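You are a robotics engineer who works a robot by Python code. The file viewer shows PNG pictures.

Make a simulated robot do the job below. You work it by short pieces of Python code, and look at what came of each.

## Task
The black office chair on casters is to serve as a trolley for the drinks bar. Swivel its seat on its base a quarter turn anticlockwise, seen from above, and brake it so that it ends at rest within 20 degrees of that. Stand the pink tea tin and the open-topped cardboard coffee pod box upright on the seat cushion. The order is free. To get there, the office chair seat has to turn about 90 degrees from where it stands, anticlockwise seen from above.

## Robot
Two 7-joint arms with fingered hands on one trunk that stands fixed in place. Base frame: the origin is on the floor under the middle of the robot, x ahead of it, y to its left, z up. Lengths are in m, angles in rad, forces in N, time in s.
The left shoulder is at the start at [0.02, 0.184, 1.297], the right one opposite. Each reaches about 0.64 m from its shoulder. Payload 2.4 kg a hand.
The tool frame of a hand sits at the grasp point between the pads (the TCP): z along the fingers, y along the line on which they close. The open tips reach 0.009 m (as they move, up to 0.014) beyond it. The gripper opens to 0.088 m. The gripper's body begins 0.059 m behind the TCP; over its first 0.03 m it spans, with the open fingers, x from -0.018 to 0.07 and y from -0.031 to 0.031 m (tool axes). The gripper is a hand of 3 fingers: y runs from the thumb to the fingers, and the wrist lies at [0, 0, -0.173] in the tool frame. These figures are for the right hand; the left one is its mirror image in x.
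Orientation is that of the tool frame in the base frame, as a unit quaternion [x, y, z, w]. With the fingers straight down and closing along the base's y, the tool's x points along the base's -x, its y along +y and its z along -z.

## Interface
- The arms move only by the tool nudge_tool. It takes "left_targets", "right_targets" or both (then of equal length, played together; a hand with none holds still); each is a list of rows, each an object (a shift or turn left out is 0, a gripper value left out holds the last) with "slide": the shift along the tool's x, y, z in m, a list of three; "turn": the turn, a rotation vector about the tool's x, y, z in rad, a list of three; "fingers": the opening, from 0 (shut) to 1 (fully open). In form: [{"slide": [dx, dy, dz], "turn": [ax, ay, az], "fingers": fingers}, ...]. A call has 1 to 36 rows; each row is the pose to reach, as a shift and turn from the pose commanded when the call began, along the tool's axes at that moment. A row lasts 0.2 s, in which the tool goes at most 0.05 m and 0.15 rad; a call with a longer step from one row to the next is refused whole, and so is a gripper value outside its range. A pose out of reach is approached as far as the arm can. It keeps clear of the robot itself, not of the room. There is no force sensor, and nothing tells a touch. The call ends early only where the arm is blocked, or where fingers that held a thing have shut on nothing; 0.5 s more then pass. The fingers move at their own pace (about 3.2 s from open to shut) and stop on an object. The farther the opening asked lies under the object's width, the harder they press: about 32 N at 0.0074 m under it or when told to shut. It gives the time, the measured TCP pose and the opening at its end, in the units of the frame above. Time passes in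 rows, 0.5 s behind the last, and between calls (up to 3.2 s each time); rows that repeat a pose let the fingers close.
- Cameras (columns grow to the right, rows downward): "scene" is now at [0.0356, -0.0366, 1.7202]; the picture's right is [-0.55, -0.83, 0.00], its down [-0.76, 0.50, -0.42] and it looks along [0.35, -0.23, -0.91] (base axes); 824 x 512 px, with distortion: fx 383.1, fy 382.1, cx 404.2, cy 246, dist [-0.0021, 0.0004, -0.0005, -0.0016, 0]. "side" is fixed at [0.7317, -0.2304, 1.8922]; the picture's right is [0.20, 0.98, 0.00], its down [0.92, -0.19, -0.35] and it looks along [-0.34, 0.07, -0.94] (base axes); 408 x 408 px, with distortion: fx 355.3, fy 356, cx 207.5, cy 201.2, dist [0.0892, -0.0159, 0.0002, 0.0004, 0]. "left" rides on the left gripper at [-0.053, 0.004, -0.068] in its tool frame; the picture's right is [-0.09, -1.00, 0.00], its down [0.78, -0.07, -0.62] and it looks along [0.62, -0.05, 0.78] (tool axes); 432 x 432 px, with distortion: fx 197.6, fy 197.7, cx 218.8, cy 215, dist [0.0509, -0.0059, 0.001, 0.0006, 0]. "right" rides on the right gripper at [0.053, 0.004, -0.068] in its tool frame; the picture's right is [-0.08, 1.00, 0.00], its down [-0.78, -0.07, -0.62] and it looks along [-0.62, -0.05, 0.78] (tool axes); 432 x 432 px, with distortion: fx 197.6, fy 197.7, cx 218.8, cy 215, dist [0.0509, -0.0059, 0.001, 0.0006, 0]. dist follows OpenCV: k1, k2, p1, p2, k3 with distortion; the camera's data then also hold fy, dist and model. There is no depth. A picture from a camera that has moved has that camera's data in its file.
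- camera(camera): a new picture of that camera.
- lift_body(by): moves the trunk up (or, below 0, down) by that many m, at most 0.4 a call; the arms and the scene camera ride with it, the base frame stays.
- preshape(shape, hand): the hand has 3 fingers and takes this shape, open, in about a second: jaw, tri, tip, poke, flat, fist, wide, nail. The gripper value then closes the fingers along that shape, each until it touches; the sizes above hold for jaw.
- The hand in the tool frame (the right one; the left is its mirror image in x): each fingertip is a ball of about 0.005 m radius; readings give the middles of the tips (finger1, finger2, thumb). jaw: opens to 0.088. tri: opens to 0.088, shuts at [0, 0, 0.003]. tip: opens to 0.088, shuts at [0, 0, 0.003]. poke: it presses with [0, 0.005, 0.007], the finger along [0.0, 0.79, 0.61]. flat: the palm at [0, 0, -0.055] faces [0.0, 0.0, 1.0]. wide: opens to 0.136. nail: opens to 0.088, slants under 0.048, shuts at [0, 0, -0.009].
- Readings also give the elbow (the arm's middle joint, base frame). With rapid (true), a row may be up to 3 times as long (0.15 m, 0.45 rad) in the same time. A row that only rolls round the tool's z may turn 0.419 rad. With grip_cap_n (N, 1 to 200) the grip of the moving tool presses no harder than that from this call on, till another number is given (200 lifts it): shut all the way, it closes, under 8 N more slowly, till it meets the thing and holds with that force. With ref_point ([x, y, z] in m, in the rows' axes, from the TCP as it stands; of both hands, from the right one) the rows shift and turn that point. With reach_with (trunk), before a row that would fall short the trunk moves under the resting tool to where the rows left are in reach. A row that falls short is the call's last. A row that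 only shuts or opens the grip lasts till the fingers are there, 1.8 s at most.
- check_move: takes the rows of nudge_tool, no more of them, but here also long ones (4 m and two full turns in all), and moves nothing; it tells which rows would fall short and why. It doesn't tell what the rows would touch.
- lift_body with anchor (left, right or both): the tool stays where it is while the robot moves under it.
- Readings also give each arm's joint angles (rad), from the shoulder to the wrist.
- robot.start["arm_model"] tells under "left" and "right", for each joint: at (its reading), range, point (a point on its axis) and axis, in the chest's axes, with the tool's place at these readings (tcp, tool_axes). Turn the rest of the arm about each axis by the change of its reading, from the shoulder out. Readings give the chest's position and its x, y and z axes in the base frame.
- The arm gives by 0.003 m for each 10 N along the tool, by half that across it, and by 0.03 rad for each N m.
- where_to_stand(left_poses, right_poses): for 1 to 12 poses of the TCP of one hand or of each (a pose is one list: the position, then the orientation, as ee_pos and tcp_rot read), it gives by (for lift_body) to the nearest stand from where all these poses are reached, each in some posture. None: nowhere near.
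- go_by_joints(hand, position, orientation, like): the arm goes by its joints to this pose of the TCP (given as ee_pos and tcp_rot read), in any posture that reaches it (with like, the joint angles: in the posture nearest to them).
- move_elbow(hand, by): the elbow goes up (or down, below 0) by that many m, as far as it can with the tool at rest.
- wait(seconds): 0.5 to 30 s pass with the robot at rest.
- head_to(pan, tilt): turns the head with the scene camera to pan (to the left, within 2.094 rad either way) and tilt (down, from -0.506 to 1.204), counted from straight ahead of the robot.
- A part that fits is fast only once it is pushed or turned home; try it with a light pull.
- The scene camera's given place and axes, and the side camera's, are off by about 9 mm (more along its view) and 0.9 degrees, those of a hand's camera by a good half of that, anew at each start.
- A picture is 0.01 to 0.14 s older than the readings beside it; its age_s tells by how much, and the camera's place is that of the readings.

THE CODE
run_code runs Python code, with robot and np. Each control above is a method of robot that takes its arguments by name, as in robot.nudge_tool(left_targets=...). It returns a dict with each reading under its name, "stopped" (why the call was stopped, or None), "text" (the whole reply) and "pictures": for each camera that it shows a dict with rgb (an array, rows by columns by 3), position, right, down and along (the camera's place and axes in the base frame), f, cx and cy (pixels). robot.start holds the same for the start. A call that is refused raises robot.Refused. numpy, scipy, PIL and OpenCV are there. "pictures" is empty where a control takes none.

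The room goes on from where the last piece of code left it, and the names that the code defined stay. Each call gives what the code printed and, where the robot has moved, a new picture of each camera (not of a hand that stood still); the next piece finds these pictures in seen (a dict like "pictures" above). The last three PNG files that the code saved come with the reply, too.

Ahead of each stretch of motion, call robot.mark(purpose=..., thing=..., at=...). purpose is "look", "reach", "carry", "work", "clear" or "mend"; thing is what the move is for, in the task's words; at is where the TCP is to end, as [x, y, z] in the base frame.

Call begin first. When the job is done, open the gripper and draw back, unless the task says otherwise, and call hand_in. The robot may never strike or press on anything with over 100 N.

Request:
begin()

```text
The code runs in /workdir/runs/start0.
time_s: 0.0
left_ee_pos: [0.3497, 0.04, 1.3182]
left_tcp_rot: [-0.001, 1.0, 0.0, 0.0]
left_opening: 0.088
left_shape: jaw
left_fingertips: [[-0.0081, 0.049, 0.0035], [0.0081, 0.0494, 0.0036], [0.0002, -0.0499, 0.0029]]
left_joint angles: [2.309, 0.182, 1.216, 1.213, 2.309, 1.67, -0.635]
left_elbow: [0.2036, 0.2029, 1.4521]
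right_ee_pos: [0.3379, -0.2646, 1.2691]
right_tcp_rot: [0.0, 1.0, 0.0, 0.0]
right_opening: 0.0883
right_shape: jaw
right_fingertips: [[0.008, 0.0491, 0.0039], [-0.0083, 0.0493, 0.005], [-0.0002, -0.05, 0.0038]]
right_joint angles: [2.777, 0.171, -0.148, 1.595, -0.115, -1.161, -1.724]
right_elbow: [0.1283, -0.2277, 1.5054]
trunk travel left (down, up): [-0.51, 0.32]
chest position: [0.0003, -0.0007, 1.2967]
chest axes: [[1.0, 0.0004, -0.0003], [-0.0004, 1.0, 0.0001], [0.0003, -0.0001, 1.0]]
head pan, tilt: [-0.586, 1.134]
at 0 s; pictures: scene, right, left, side
```

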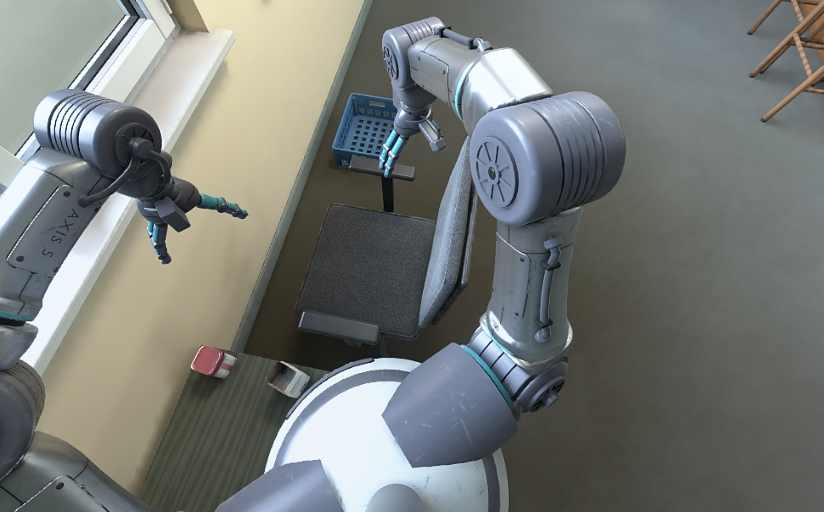

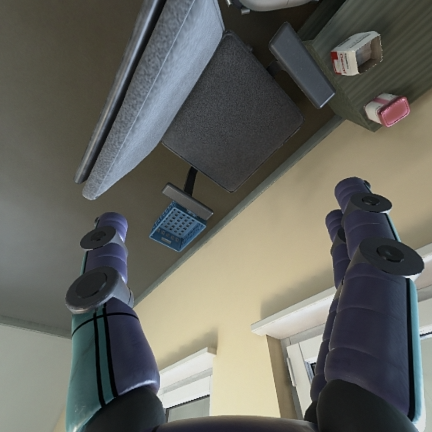

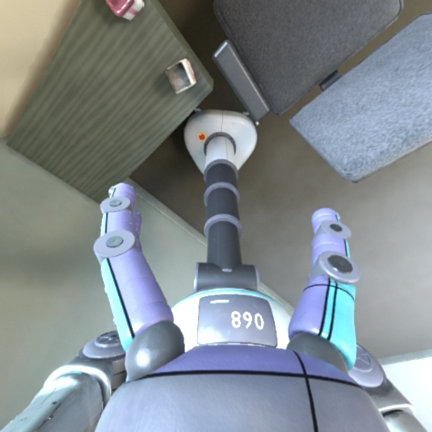

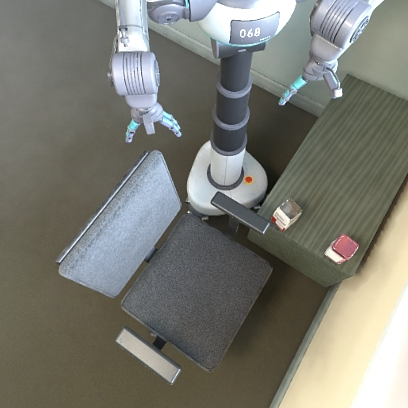

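```python
import numpy as np, cv2, pickle
from PIL import Image
S=robot.start
print(S.keys())
for k,v in S['pictures'].items():
    print(k,{a:(b if a!='rgb' else b.shape) for a,b in v.items()})
print(S['arm_model'])
def up(p,name,s=2,box=None):
    im=Image.fromarray(p['rgb'])
    if box: im=im.crop(box)
    im=im.resize((im.width*s,im.height*s),Image.BICUBIC); im.save(name)
up(S['pictures']['side'],'side.png',3)
up(S['pictures']['scene'],'scene.png',2)
up(S['pictures']['left'],'left.png',3)
```

```text
dict_keys(['stopped', 'text', 'time_s', 'left_ee_pos', 'left_tcp_rot', 'left_opening', 'left_shape', 'left_fingertips', 'left_joint angles', 'left_elbow', 'right_ee_pos', 'right_tcp_rot', 'right_opening', 'right_shape', 'right_fingertips', 'right_joint angles', 'right_elbow', 'trunk travel left (down, up)', 'chest position', 'chest axes', 'head pan, tilt', 'pictures', 'arm_model'])
scene {'position': array([ 0.0356, -0.0366,  1.7202]), 'right': array([-5.524e-01, -8.335e-01,  1.000e-04]), 'down': array([-0.7555,  0.5007, -0.4226]), 'along': array([ 0.3522, -0.2335, -0.9063]), 'f': 383.1, 'cx': 404.2, 'cy': 246.0, 'fy': 382.1, 'dist': array([-0.0021,  0.0004, -0.0005, -0.0016,  0.    ]), 'model': 'radial', 'age_s': 0.099, 'rgb': (512, 824, 3)}
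right {'position': array([ 0.2853, -0.2592,  1.3368]), 'right': array([ 8.490e-02,  9.964e-01, -1.000e-04]), 'down': array([ 0.7818, -0.0666,  0.6201]), 'along': array([ 0.6178, -0.0527, -0.7846]), 'f': 197.6, 'cx': 218.8, 'cy': 215.0, 'fy': 197.7, 'dist': array([ 0.0509, -0.0059,  0.001 ,  0.0006,  0.    ]), 'model': 'radial', 'age_s': 0.106, 'rgb': (432, 432, 3)}
left {'position': array([0.4014, 0.0444, 1.3868]), 'right': array([ 0.0855, -0.9963, -0.001 ]), 'down': array([-0.7804, -0.0676,  0.6216]), 'along': array([-0.6194, -0.0524, -0.7833]), 'f': 197.6, 'cx': 218.8, 'cy': 215.0, 'fy': 197.7, 'dist': array([ 0.0509, -0.0059,  0.001 ,  0.0006,  0.    ]), 'model': 'radial', 'age_s': 0.121, 'rgb': (432, 432, 3)}
side {'position': array([ 0.7317, -0.2304,  1.8922]), 'right': array([0.2006, 0.9797, 0.    ]), 'down': array([ 0.9177, -0.1879, -0.3501]), 'along': array([-0.343 ,  0.0702, -0.9367]), 'f': 355.3, 'cx': 207.5, 'cy': 201.2, 'fy': 356.0, 'dist': array([ 0.0892, -0.0159,  0.0002,  0.0004,  0.    ]), 'model': 'radial', 'age_s': 0.103, 'rgb': (408, 408, 3)}
{'left': {'at': [2.30994, 0.18186, 1.21649, 1.21231, 2.30994, 1.67028, -0.636], 'range': [[-1.15192, 2.96706], [-0.40143, 2.56563], [-2.56563, 2.56563], [0.03491, 2.51327], [-2.86234, 2.86234], [-2.00713, 2.00713], [-3.00197, 3.00197]], 'point': [[0.0197, 0.1233, 0.0002], [0.0197, 0.1844, 0.0002], [0.0718, 0.1974, 0.0478], [0.2029, 0.2035, 0.155], [0.2592, 0.1599, 0.1796], [0.348, 0.0397, 0.1946], [0.348, 0.0397, 0.1396]], 'axis': [[0.0, -1.0, 0.0001], [-0.6738, 0.0, 0.7389], [-0.7267, -0.1809, -0.6627], [0.5856, 0.3412, -0.7353], [-0.5913, 0.8003, -0.0996], [0.8043, 0.5942, 0.0001], [-0.0003, 0.0001, 1.0]], 'slides': [False, False, False, False, False, False, False], 'tcp': [0.348, 0.0397, 0.0215], 'tool_axes': [[-1.0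, -0.0004, -0.0003], [-0.0004, 1.0, -0.0001], [0.0003, -0.0001, -1.0]]}, 'right': {'at': [2.77699, 0.17034, -0.14765, 1.59541, -0.11467, -1.16099, -1.72456], 'range': [[-1.15192, 2.96706], [-0.40143, 2.56563], [-2.56563, 2.56563], [0.03491, 2.51327], [-2.86234, 2.86234], [-2.00713, 2.00713], [-3.00197, 3.00197]], 'point': [[0.0197, -0.1231, 0.0002], [0.0197, -0.1842, 0.0002], [0.0449, -0.1964, 0.0663], [0.1276, -0.2286, 0.2107], [0.2015, -0.243, 0.2064], [0.3376, -0.2642, 0.1466], [0.3376, -0.2642, 0.0916]], 'axis': [[0.0, -1.0, 0.0001], [0.9344, 0.0, -0.3563], [0.3512, -0.1694, 0.9209], [0.1971, 0.9748, 0.1042], [0.9064, -0.1407, -0.3983], [-0.1531, -0.9882, 0.0007], [0.0001, -0.0007, -1.0]], 'slides': [False, False, False, False, False, False, False], 'tcp': [0.3376, -0.2643, -0.0265], 'tool_axes': [[-1.0, -0.0001, -0.0001], [-0.0001, 1.0, -0.0007], [0.0001, -0.0007, -1.0]]}}
at 0 s; pictures: side.png, scene.png, left.png
```

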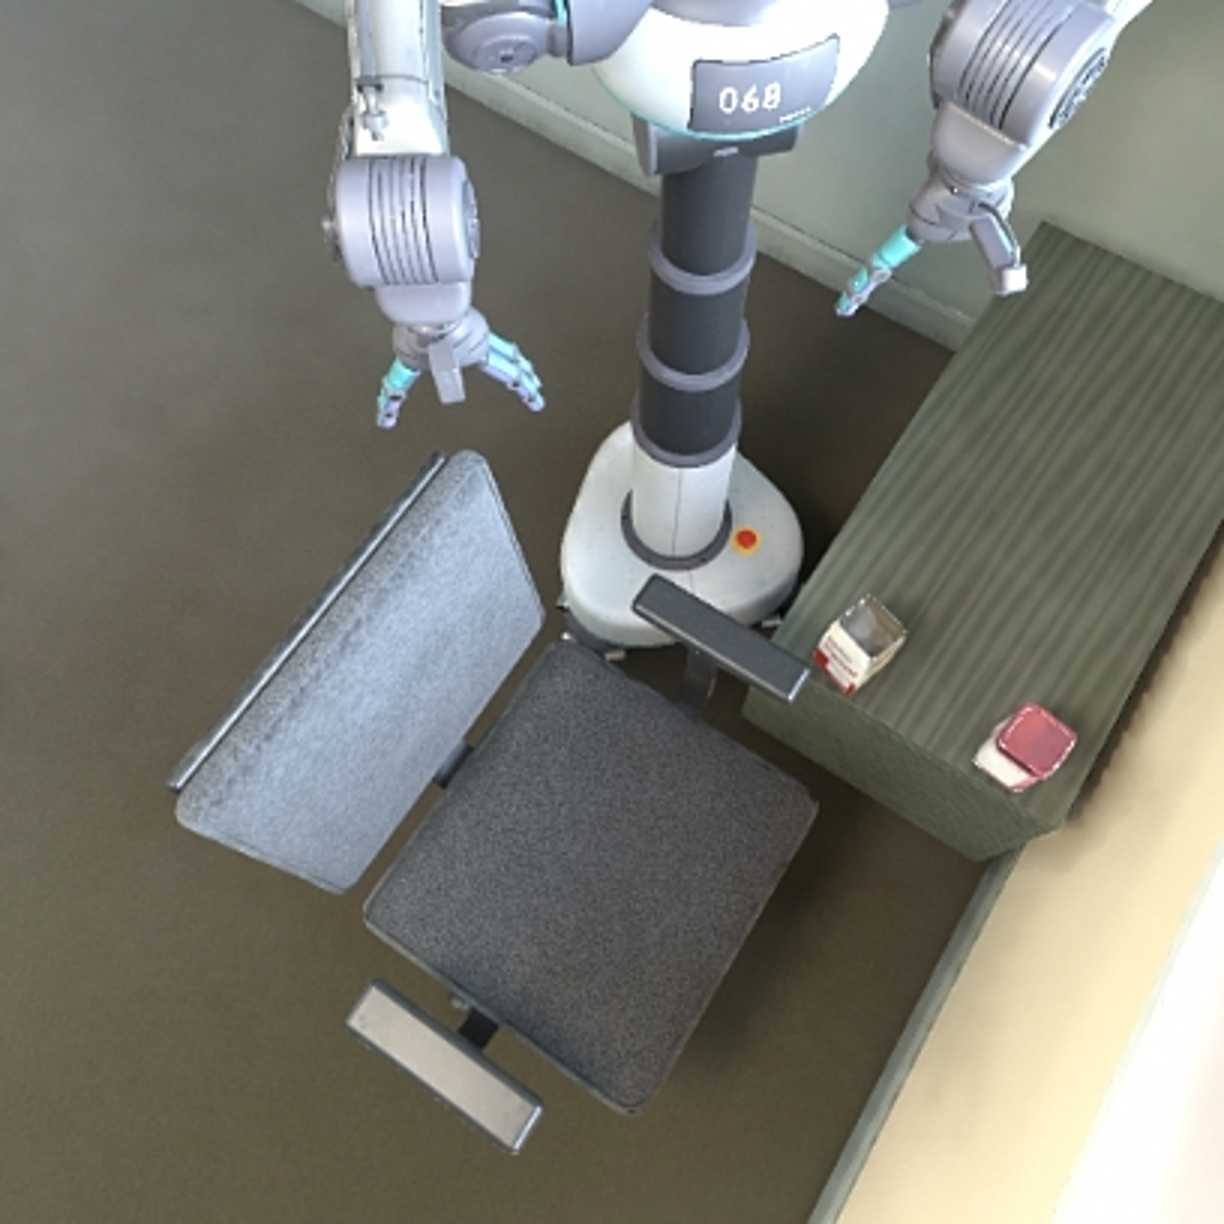

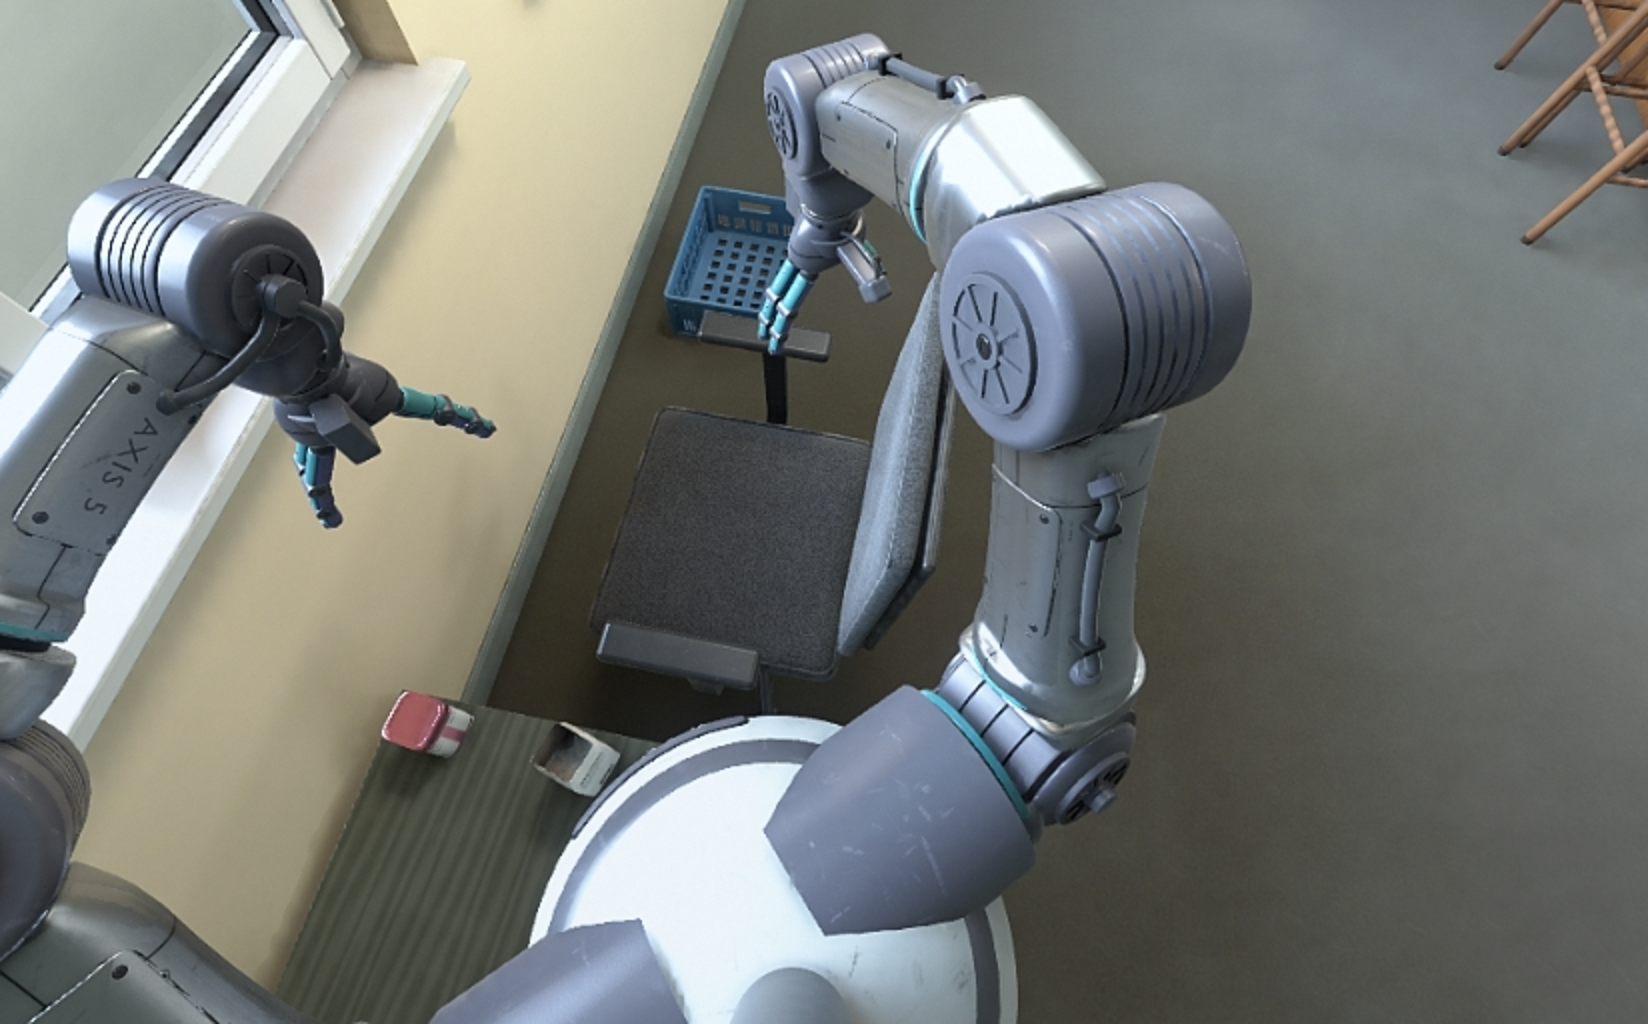

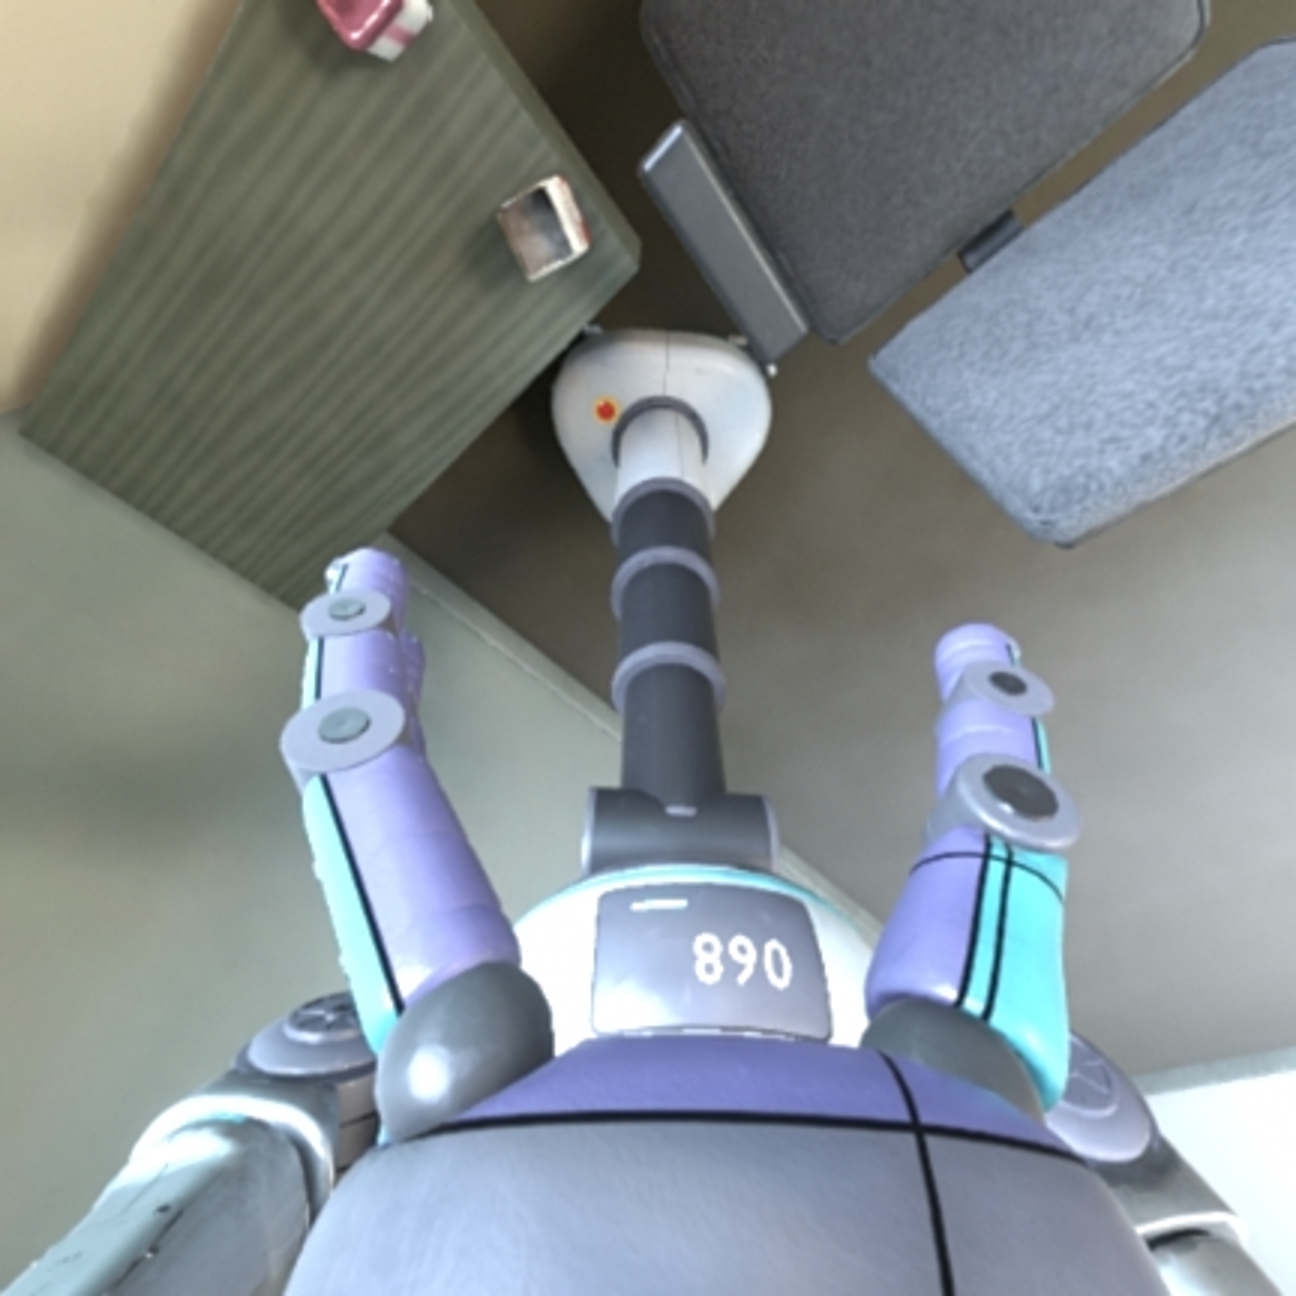

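```python
from scipy.spatial.transform import Rotation as R
from scipy.optimize import least_squares
P0=S['pictures']
def Kof(p): return np.array([[p['f'],0,p['cx']],[0,p.get('fy',p['f']),p['cy']],[0,0,1.]])
def Rof(p): return np.array([p['right'],p['down'],p['along']])
def ray(p,uv):
    n=cv2.undistortPoints(np.array([[uv]],float),Kof(p),np.array(p['dist'],float))[0,0]
    d=Rof(p).T@np.array([n[0],n[1],1]); return np.array(p['position']),d/np.linalg.norm(d)
def proj(p,X):
    X=np.atleast_2d(np.array(X,float)); c=(X-p['position'])@Rof(p).T
    return cv2.projectPoints(c,np.zeros(3),np.zeros(3),Kof(p),np.array(p['dist'],float))[0][:,0]
def onz(p,uv,z):
    o,d=ray(p,uv); return o+d*(z-o[2])/d[2]
def tri(obs):
    A=np.zeros((3,3));b=np.zeros(3)
    for p,uv in obs:
        o,d=ray(p,uv);M=np.eye(3)-np.outer(d,d);A+=M;b+=M@o
    X=np.linalg.solve(A,b)
    return X,[np.round(proj(p,X)[0]-uv,1) for p,uv in obs]
from PIL import ImageDraw
def crop(p,name,box,s=6,step=10,gain=1.0,pts=None,lines=None):
    a=np.clip(255*(p['rgb']/255.)**(1/gain),0,255).astype(np.uint8)
    im=Image.fromarray(a).crop(box); im=im.resize((im.width*s,im.height*s),Image.BICUBIC)
    d=ImageDraw.Draw(im)
    f=lambda u,v:((u-box[0]+.5)*s,(v-box[1]+.5)*s)
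    for u in range((box[0]//step+1)*step,box[2],step):
        x=f(u,0)[0]; d.line([(x,0),(x,8)],fill='yellow'); d.text((x+2,8),str(u),fill='yellow')
        for v in range((box[1]//step+1)*step,box[3],step):
            y=f(0,v)[1]; d.ellipse([x-1,y-1,x+1,y+1],fill='yellow')
    for v in range((box[1]//step+1)*step,box[3],step):
        y=f(0,v)[1]; d.line([(0,y),(8,y)],fill='yellow'); d.text((10,y-5),str(v),fill='yellow')
    if pts is not None:
        for u,v in pts:
            x,y=f(u,v); d.ellipse([x-3,y-3,x+3,y+3],outline='red')
    if lines is not None:
        for L in lines: d.line([f(u,v) for u,v in L],fill='red')
    im.save(name)
np.set_printoptions(precision=4,suppress=True,linewidth=150)
crop(P0['right'],'a.png',(60,0,432,260),4,20,1.3)
crop(P0['side'],'b.png',(40,130,380,400),4,20,1.3)
crop(P0['scene'],'c.png',(170,120,500,420),4,20,1.3)
```

```text
at 0 s; pictures: a.png, b.png, c.png
```

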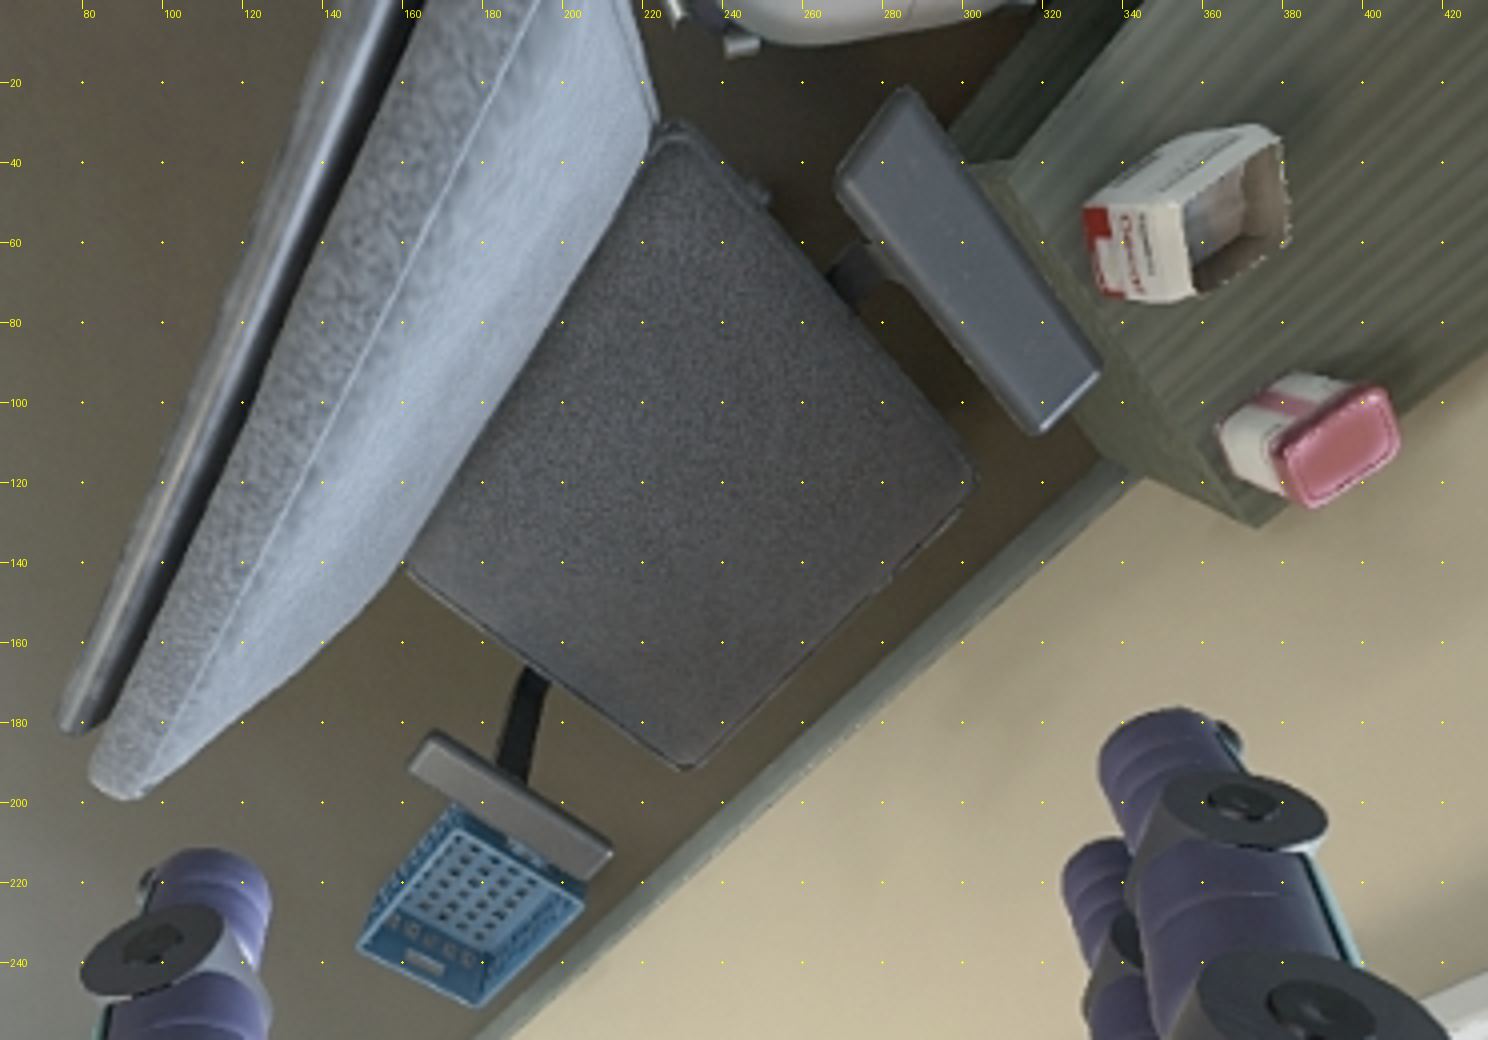

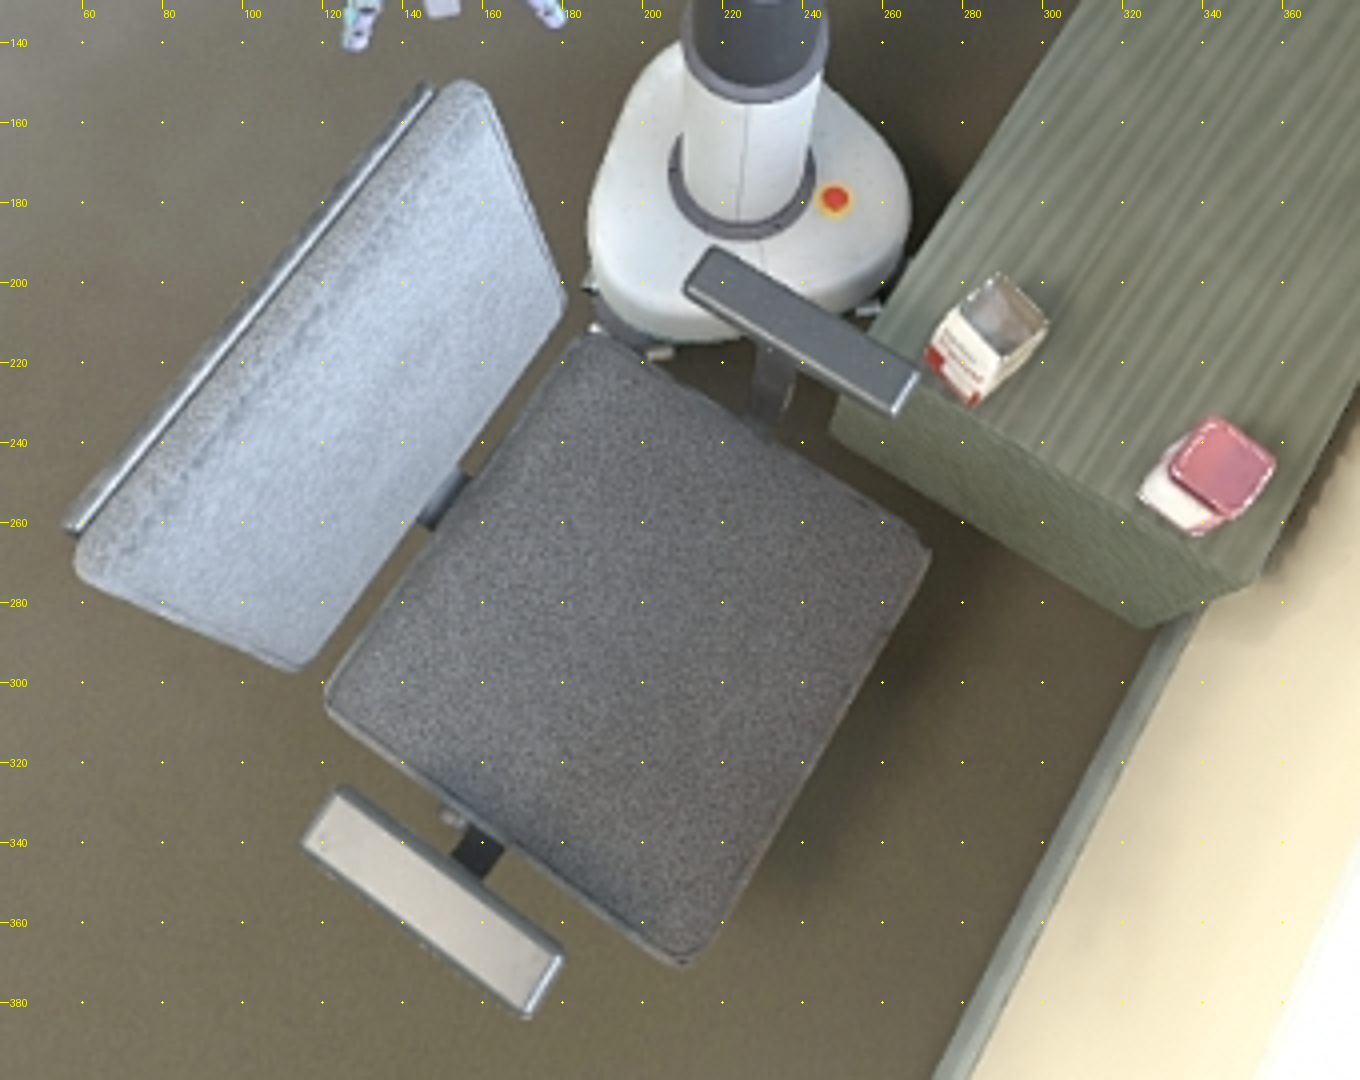

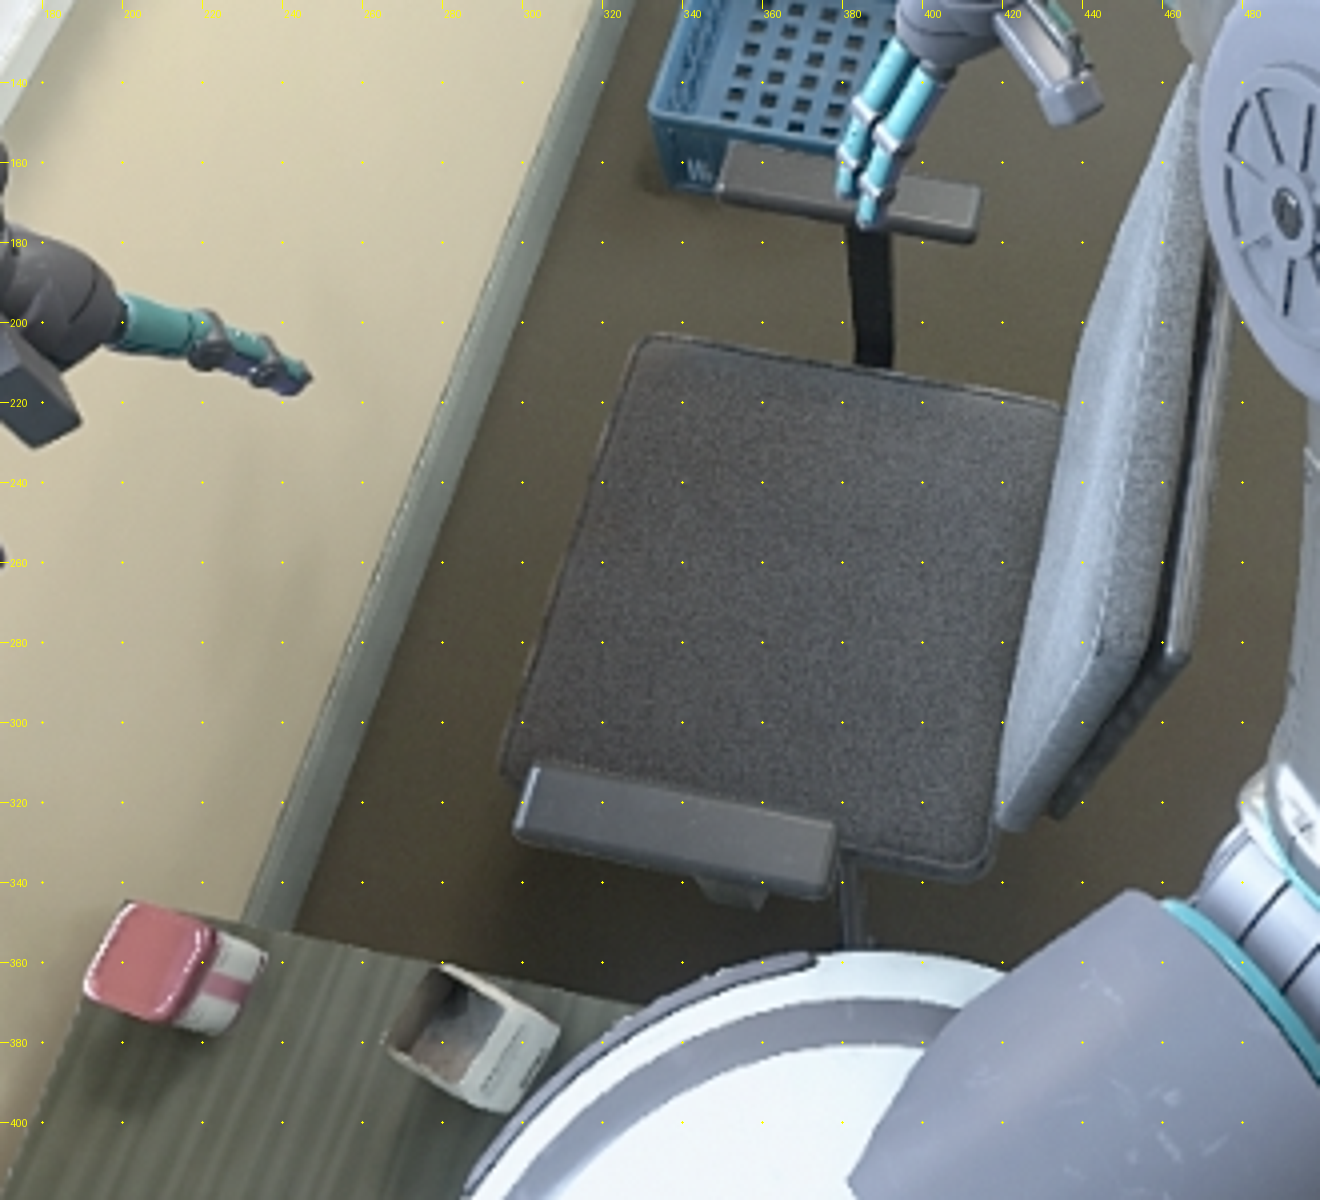

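```python
def multi(items,name):
    ims=[]
    for it in items:
        crop(it[0],'_t.jpg',*it[1:]); ims.append(Image.open('_t.jpg').copy())
    W=sum(i.width for i in ims);H=max(i.height for i in ims)
    o=Image.new('RGB',(W,H));x=0
    for i in ims:o.paste(i,(x,0));x+=i.width
    o.save(name)
multi([(P0['side'],(255,185,315,245),12,10),(P0['side'],(310,220,370,285),12,10)],'a.png')
multi([(P0['scene'],(255,345,320,410),12,10),(P0['scene'],(180,330,245,395),12,10)],'b.png')
multi([(P0['left'],(95,0,225,110),7,10),(P0['right'],(305,20,420,140),7,10)],'c.png')
```

```text
at 0 s; pictures: a.png, b.png, c.png
```

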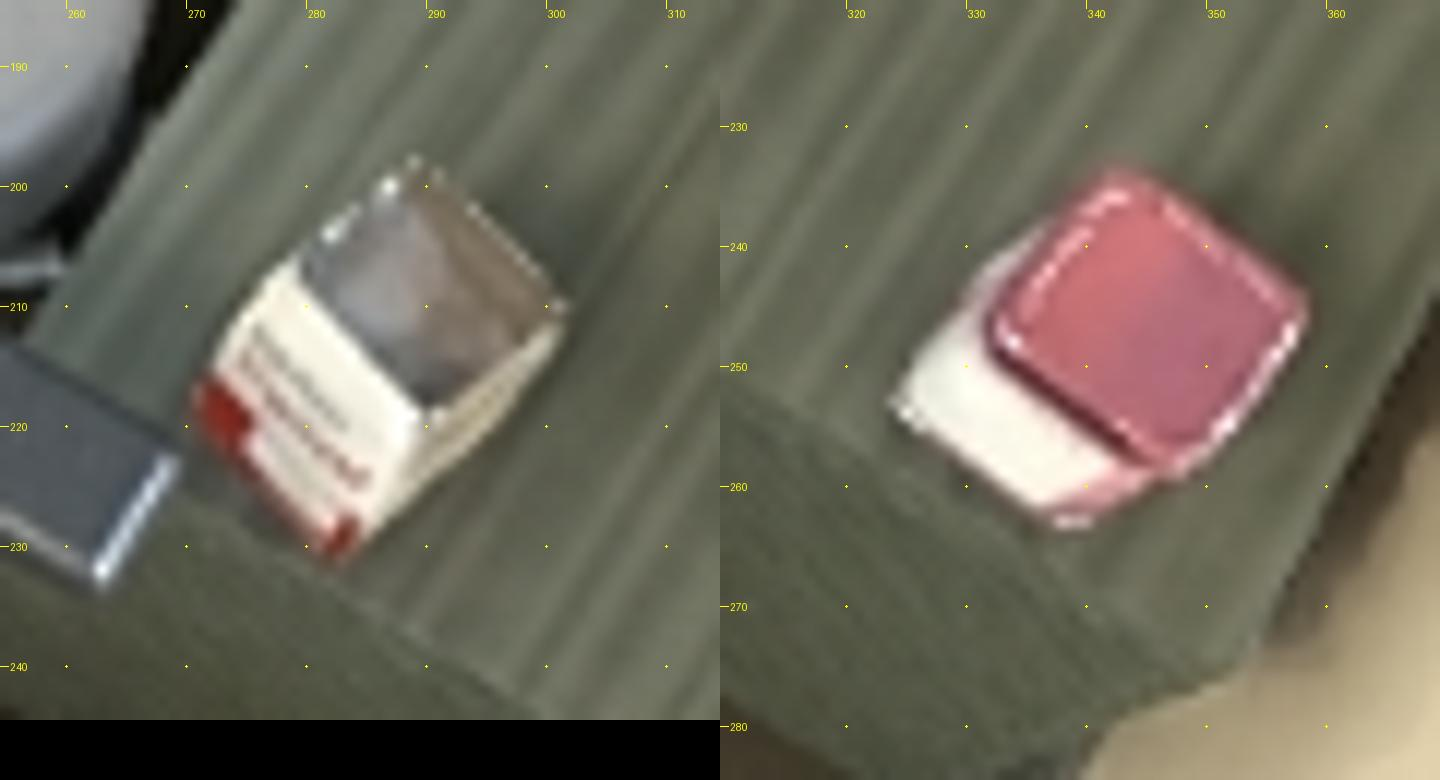

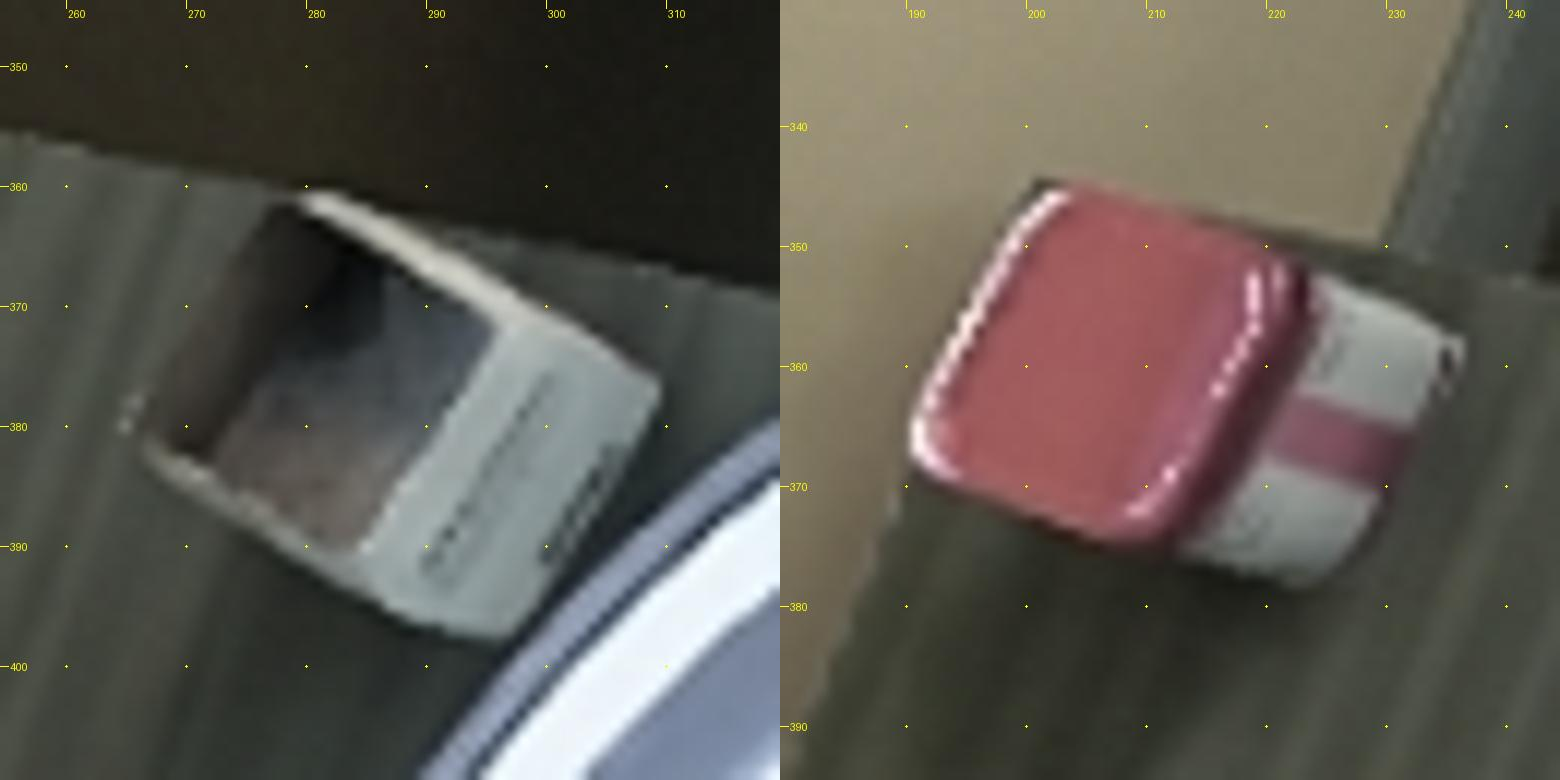

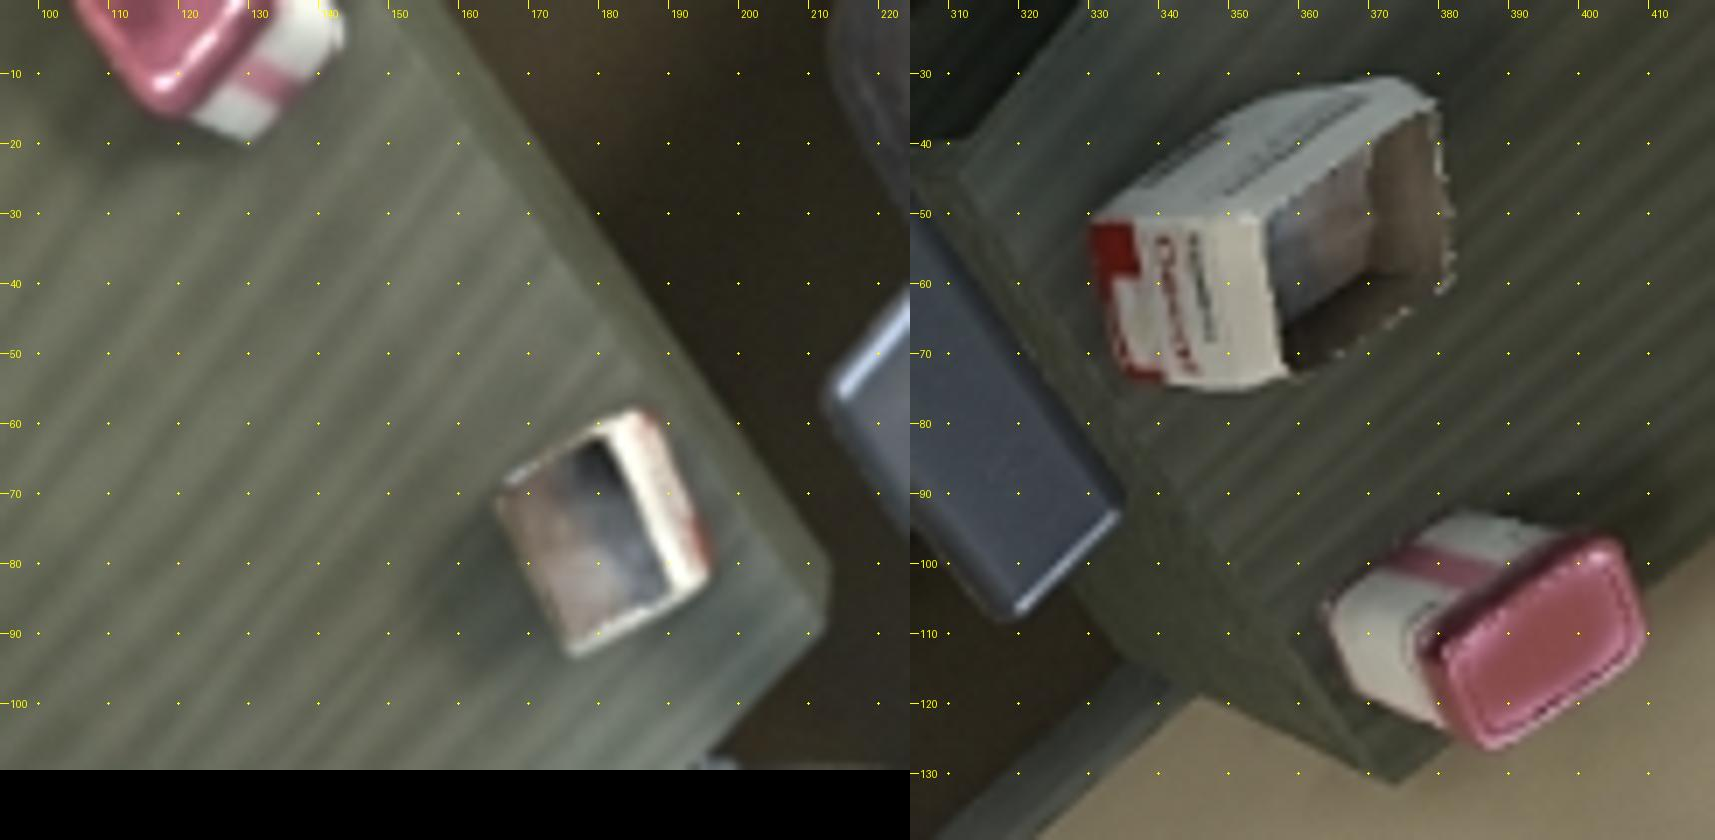

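```python
obs={
'boxA':dict(side=(279,206.5),scene=(296,371.5),left=(190.5,84),right=(354.5,50.5)),
'boxB':dict(side=(289.7,219),scene=(279,361),left=(181,61.5),right=(358,73)),
'boxC':dict(side=(301.5,210.3),scene=(264.8,380),left=(165.5,70),right=(382,60)),
'boxD':dict(side=(289,197.7),scene=(284,390.5),left=(175.5,92),right=(379.5,34.5)),
'boxAb':dict(side=(270.5,217.3),scene=(309.5,377),right=(330,51.5)),
'boxBb':dict(side=(282.3,231.3),right=(334.5,73)),
'boxDb':dict(scene=(297,397.5),right=(355,33.5)),
'tin':dict(side=(344.7,246),scene=(205.3,359.7),right=(394.7,111)),
'cabW':dict(side=(353,274.5),scene=(201,344.5),right=(373.5,131.5)),
'cabR':dict(right=(313,39.5),left=(212.5,89)),
'nRO':dict(side=(216.7,191.5),scene=(376,340.5),right=(286,21.5),left=(257,120.3)),
'nRI':dict(side=(210.7,201),scene=(377.5,325),right=(269.5,42),left=(269,108.7)),
'nFO':dict(side=(269.3,223),scene=(298.5,326),right=(334.5,93),left=(213.3,56.5)),
'nFI':dict(side=(263.3,232.5),scene=(303,311.5),right=(319.5,107),left=(227,41)),
'fRI':dict(side=(124,327),scene=(412,177),right=(167,183)),
'fRO':dict(side=(114.7,339.7),scene=(414,166),right=(161.5,191.5)),
'fFI':dict(side=(180,369),scene=(349,166),right=(212.7,213)),
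'fFO':dict(side=(171,383),scene=(352,155),right=(207,220)),
'seatFR':dict(side=(210,370.5),scene=(330,204),right=(231,191.5)),
'seatFL':dict(side=(271.5,266),scene=(295,311),right=(304,119)),
'seatBL':dict(side=(186,213),scene=(416,336),right=(228,33),left=(279,112)),
'seatBR':dict(side=(121,304),left=(402,9)),
'shellN':dict(side=(146,151.5),scene=(464,283)),
'shellF':dict(side=(57.5,261.5),right=(77,181)),
'backTopF':dict(side=(61,272),right=(93,197),scene=(467,136)),
'backTopN':dict(side=(158,151),scene=(445,282),left=(347,176)),
'estop':dict(side=(248,179),left=(201.3,136.5)),
}
def adj(p,x):
    q=dict(p); Rm=R.from_rotvec(x[3:]).as_matrix()
    q['position']=p['position']+x[:3]
    for k in('right','down','along'): q[k]=Rm@p[k]
    return q
cams=['side','scene','left','right']
names=list(obs)
X0=np.array([tri([(P0[c],uv) for c,uv in obs[n].items()])[0] for n in names])
def res(x):
    Q={c:adj(P0[c],x[6*i:6*i+6]) for i,c in enumerate(cams)}
    X=x[24:].reshape(-1,3); r=[]
    for n,Xi in zip(names,X):
        w=0.4 if n.startswith(('seat','back','shell')) else 1.3
        for c,uv in obs[n].items(): r+=list(w*(proj(Q[c],Xi)[0]-uv))
    for i,c in enumerate(cams):
        k=1 if i<2 else .55
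        r+=list(x[6*i:6*i+3]/(.006*k))+list(x[6*i+3:6*i+6]/(.009*k))
    return np.array(r)
sol=least_squares(res,np.r_[np.zeros(24),X0.ravel()],loss='soft_l1')
corr={c:sol.x[6*i:6*i+6] for i,c in enumerate(cams)};print(corr)
Q0={c:adj(P0[c],corr[c]) for c in cams}
PT=dict(zip(names,sol.x[24:].reshape(-1,3)))
for n,x0 in zip(names,X0): print(n,x0,PT[n],[np.round(proj(Q0[c],PT[n])[0]-uv,1) for c,uv in obs[n].items()])
```

```text
{'side': array([-0.0043,  0.0026, -0.0073, -0.0016,  0.0026,  0.0044]), 'scene': array([-0.0067, -0.0031,  0.0089, -0.0082, -0.    ,  0.0011]), 'left': array([ 0.0018,  0.0005,  0.0024, -0.    ,  0.0006, -0.0028]), 'right': array([ 0.0009, -0.0004, -0.0026,  0.0005, -0.0008, -0.    ])}
boxA [0.3194 0.1414 0.5597] [0.3177 0.1361 0.5639] [array([-0.5,  0.4]), array([0.1, 0.2]), array([ 0.2, -0.3]), array([ 0.5, -0.1])]
boxB [0.3757 0.1716 0.554 ] [0.3734 0.1659 0.5608] [array([-0.1, -0. ]), array([-0.4,  0.2]), array([0.4, 0. ]), array([-0.1,  0.1])]
boxC [0.35   0.2262 0.5578] [0.3475 0.2206 0.5638] [array([ 0.1, -0.4]), array([ 0.1, -0.5]), array([-0.6, -0.2]), array([-0.3, -0.5])]
boxD [0.2917 0.1926 0.5634] [0.2899 0.1876 0.5676] [array([ 0.5, -0. ]), array([-0.2, -0.1]), array([ 0.4, -0.1]), array([-0.2, -0.3])]
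boxAb [0.3182 0.1377 0.406 ] [0.3159 0.1289 0.4157] [array([-0.1,  1.1]), array([ 0.1, -0.3]), array([ 0.4, -0.5])]
boxBb [0.3822 0.1754 0.3852] [0.3807 0.1641 0.4105] [array([-0.1,  0.1]), array([ 0.1, -0. ])]
boxDb [0.2825 0.2009 0.4159] [0.2796 0.1897 0.4285] [array([-0.2, -0.1]), array([-0.1, -0.2])]
tin [0.5146 0.3666 0.5096] [0.5081 0.3542 0.5249] [array([ 0.6, -0.4]), array([0.6, 0.3]), array([-0.1,  1. ])]
cabW [0.6176 0.4016 0.3973] [0.6087 0.3861 0.4161] [array([-1.1,  0.1]), array([-0.4,  0.3]), array([0.1, 0.3])]
cabR [0.2839 0.0642 0.4063] [0.2812 0.0645 0.4087] [array([-0.2,  0.7]), array([-0.5,  2.9])]
nRO [ 0.2468 -0.0938  0.6633] [ 0.2443 -0.0973  0.6672] [array([ 0.4, -0.7]), array([-0.3,  0.7]), array([-0.5,  0.7]), array([0.4, 0.6])]
nRI [ 0.2804 -0.1245  0.6594] [ 0.2782 -0.1287  0.6615] [array([-0.1,  0.3]), array([1.5, 0.2]), array([0.7, 1.7]), array([-0.2,  1.1])]
nFO [0.4017 0.0652 0.6583] [0.3995 0.0604 0.664 ] [array([-0.1, -0.5]), array([-0.1,  0. ]), array([-0.1, -0.8]), array([ 0.2, -1.7])]
nFI [0.4335 0.0332 0.6581] [0.4309 0.0285 0.6638] [array([-0.6,  0. ]), array([ 0.5, -0.7]), array([ 0.3, -0.7]), array([-0.9, -0.4])]
fRI [ 0.6511 -0.4878  0.6477] [ 0.6442 -0.4874  0.6626] [array([-0.3, -0. ]), array([0.1, 0.1]), array([0.4, 0.2])]
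fRO [ 0.683  -0.5179  0.6531] [ 0.6758 -0.5173  0.6675] [array([0.2, 0. ]), array([ 0.3, -0.1]), array([ 0.1, -0. ])]
fFI [ 0.808  -0.3288  0.6516] [ 0.7978 -0.3306  0.6672] [array([-0. , -0.1]), array([-0.4, -0.1]), array([-0.4, -0.2])]
fFO [ 0.8389 -0.3594  0.6583] [ 0.8287 -0.3616  0.6729] [array([ 0.3, -0.1]), array([-0.3, -0.2]), array([-1. , -0.3])]
seatFR [ 0.8501 -0.2382  0.4232] [ 0.8375 -0.2417  0.446 ] [array([0.6, 0. ]), array([0.7, 0. ]), array([0.1, 0.3])]
seatFL [0.5265 0.077  0.4396] [0.52   0.0675 0.4592] [array([-0.9, -0.2]), array([-0.,  1.]), array([0.3, 1.4])]
seatBL [ 0.2354 -0.2227  0.4423] [ 0.2345 -0.2268  0.4443] [array([-0.2,  1.1]), array([-1.7, -0.5]), array([-0.5, -1.2]), array([0.2, 0.4])]
seatBR [ 0.5498 -0.5387  0.4326] [ 0.5472 -0.5337  0.445 ] [array([0.5, 0.5]), array([0.3, 0.5])]
shellN [ 0.1927 -0.3024  0.94  ] [ 0.1893 -0.3082  0.944 ] [array([0.1, 0. ]), array([ 0.1, -0. ])]
shellF [ 0.4717 -0.5804  0.9492] [ 0.4694 -0.5762  0.9531] [array([-0.4, -0.2]), array([0.3, 0. ])]
backTopF [ 0.5071 -0.5582  0.9537] [ 0.5044 -0.5579  0.9601] [array([3.1, 0.8]), array([-0.6, -0.9]), array([ 1. , -1.6])]
backTopN [ 0.2113 -0.2645  0.9674] [ 0.2082 -0.2694  0.966 ] [array([1.1, 0.2]), array([ 0.6, -0.1]), array([0.2, 0. ])]
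estop [0.0522 0.1146 0.252 ] [0.0469 0.1139 0.247 ] [array([0.2, 0.2]), array([0.2, 0.3])]
at 0 s; pictures: none, as the robot has not moved
```

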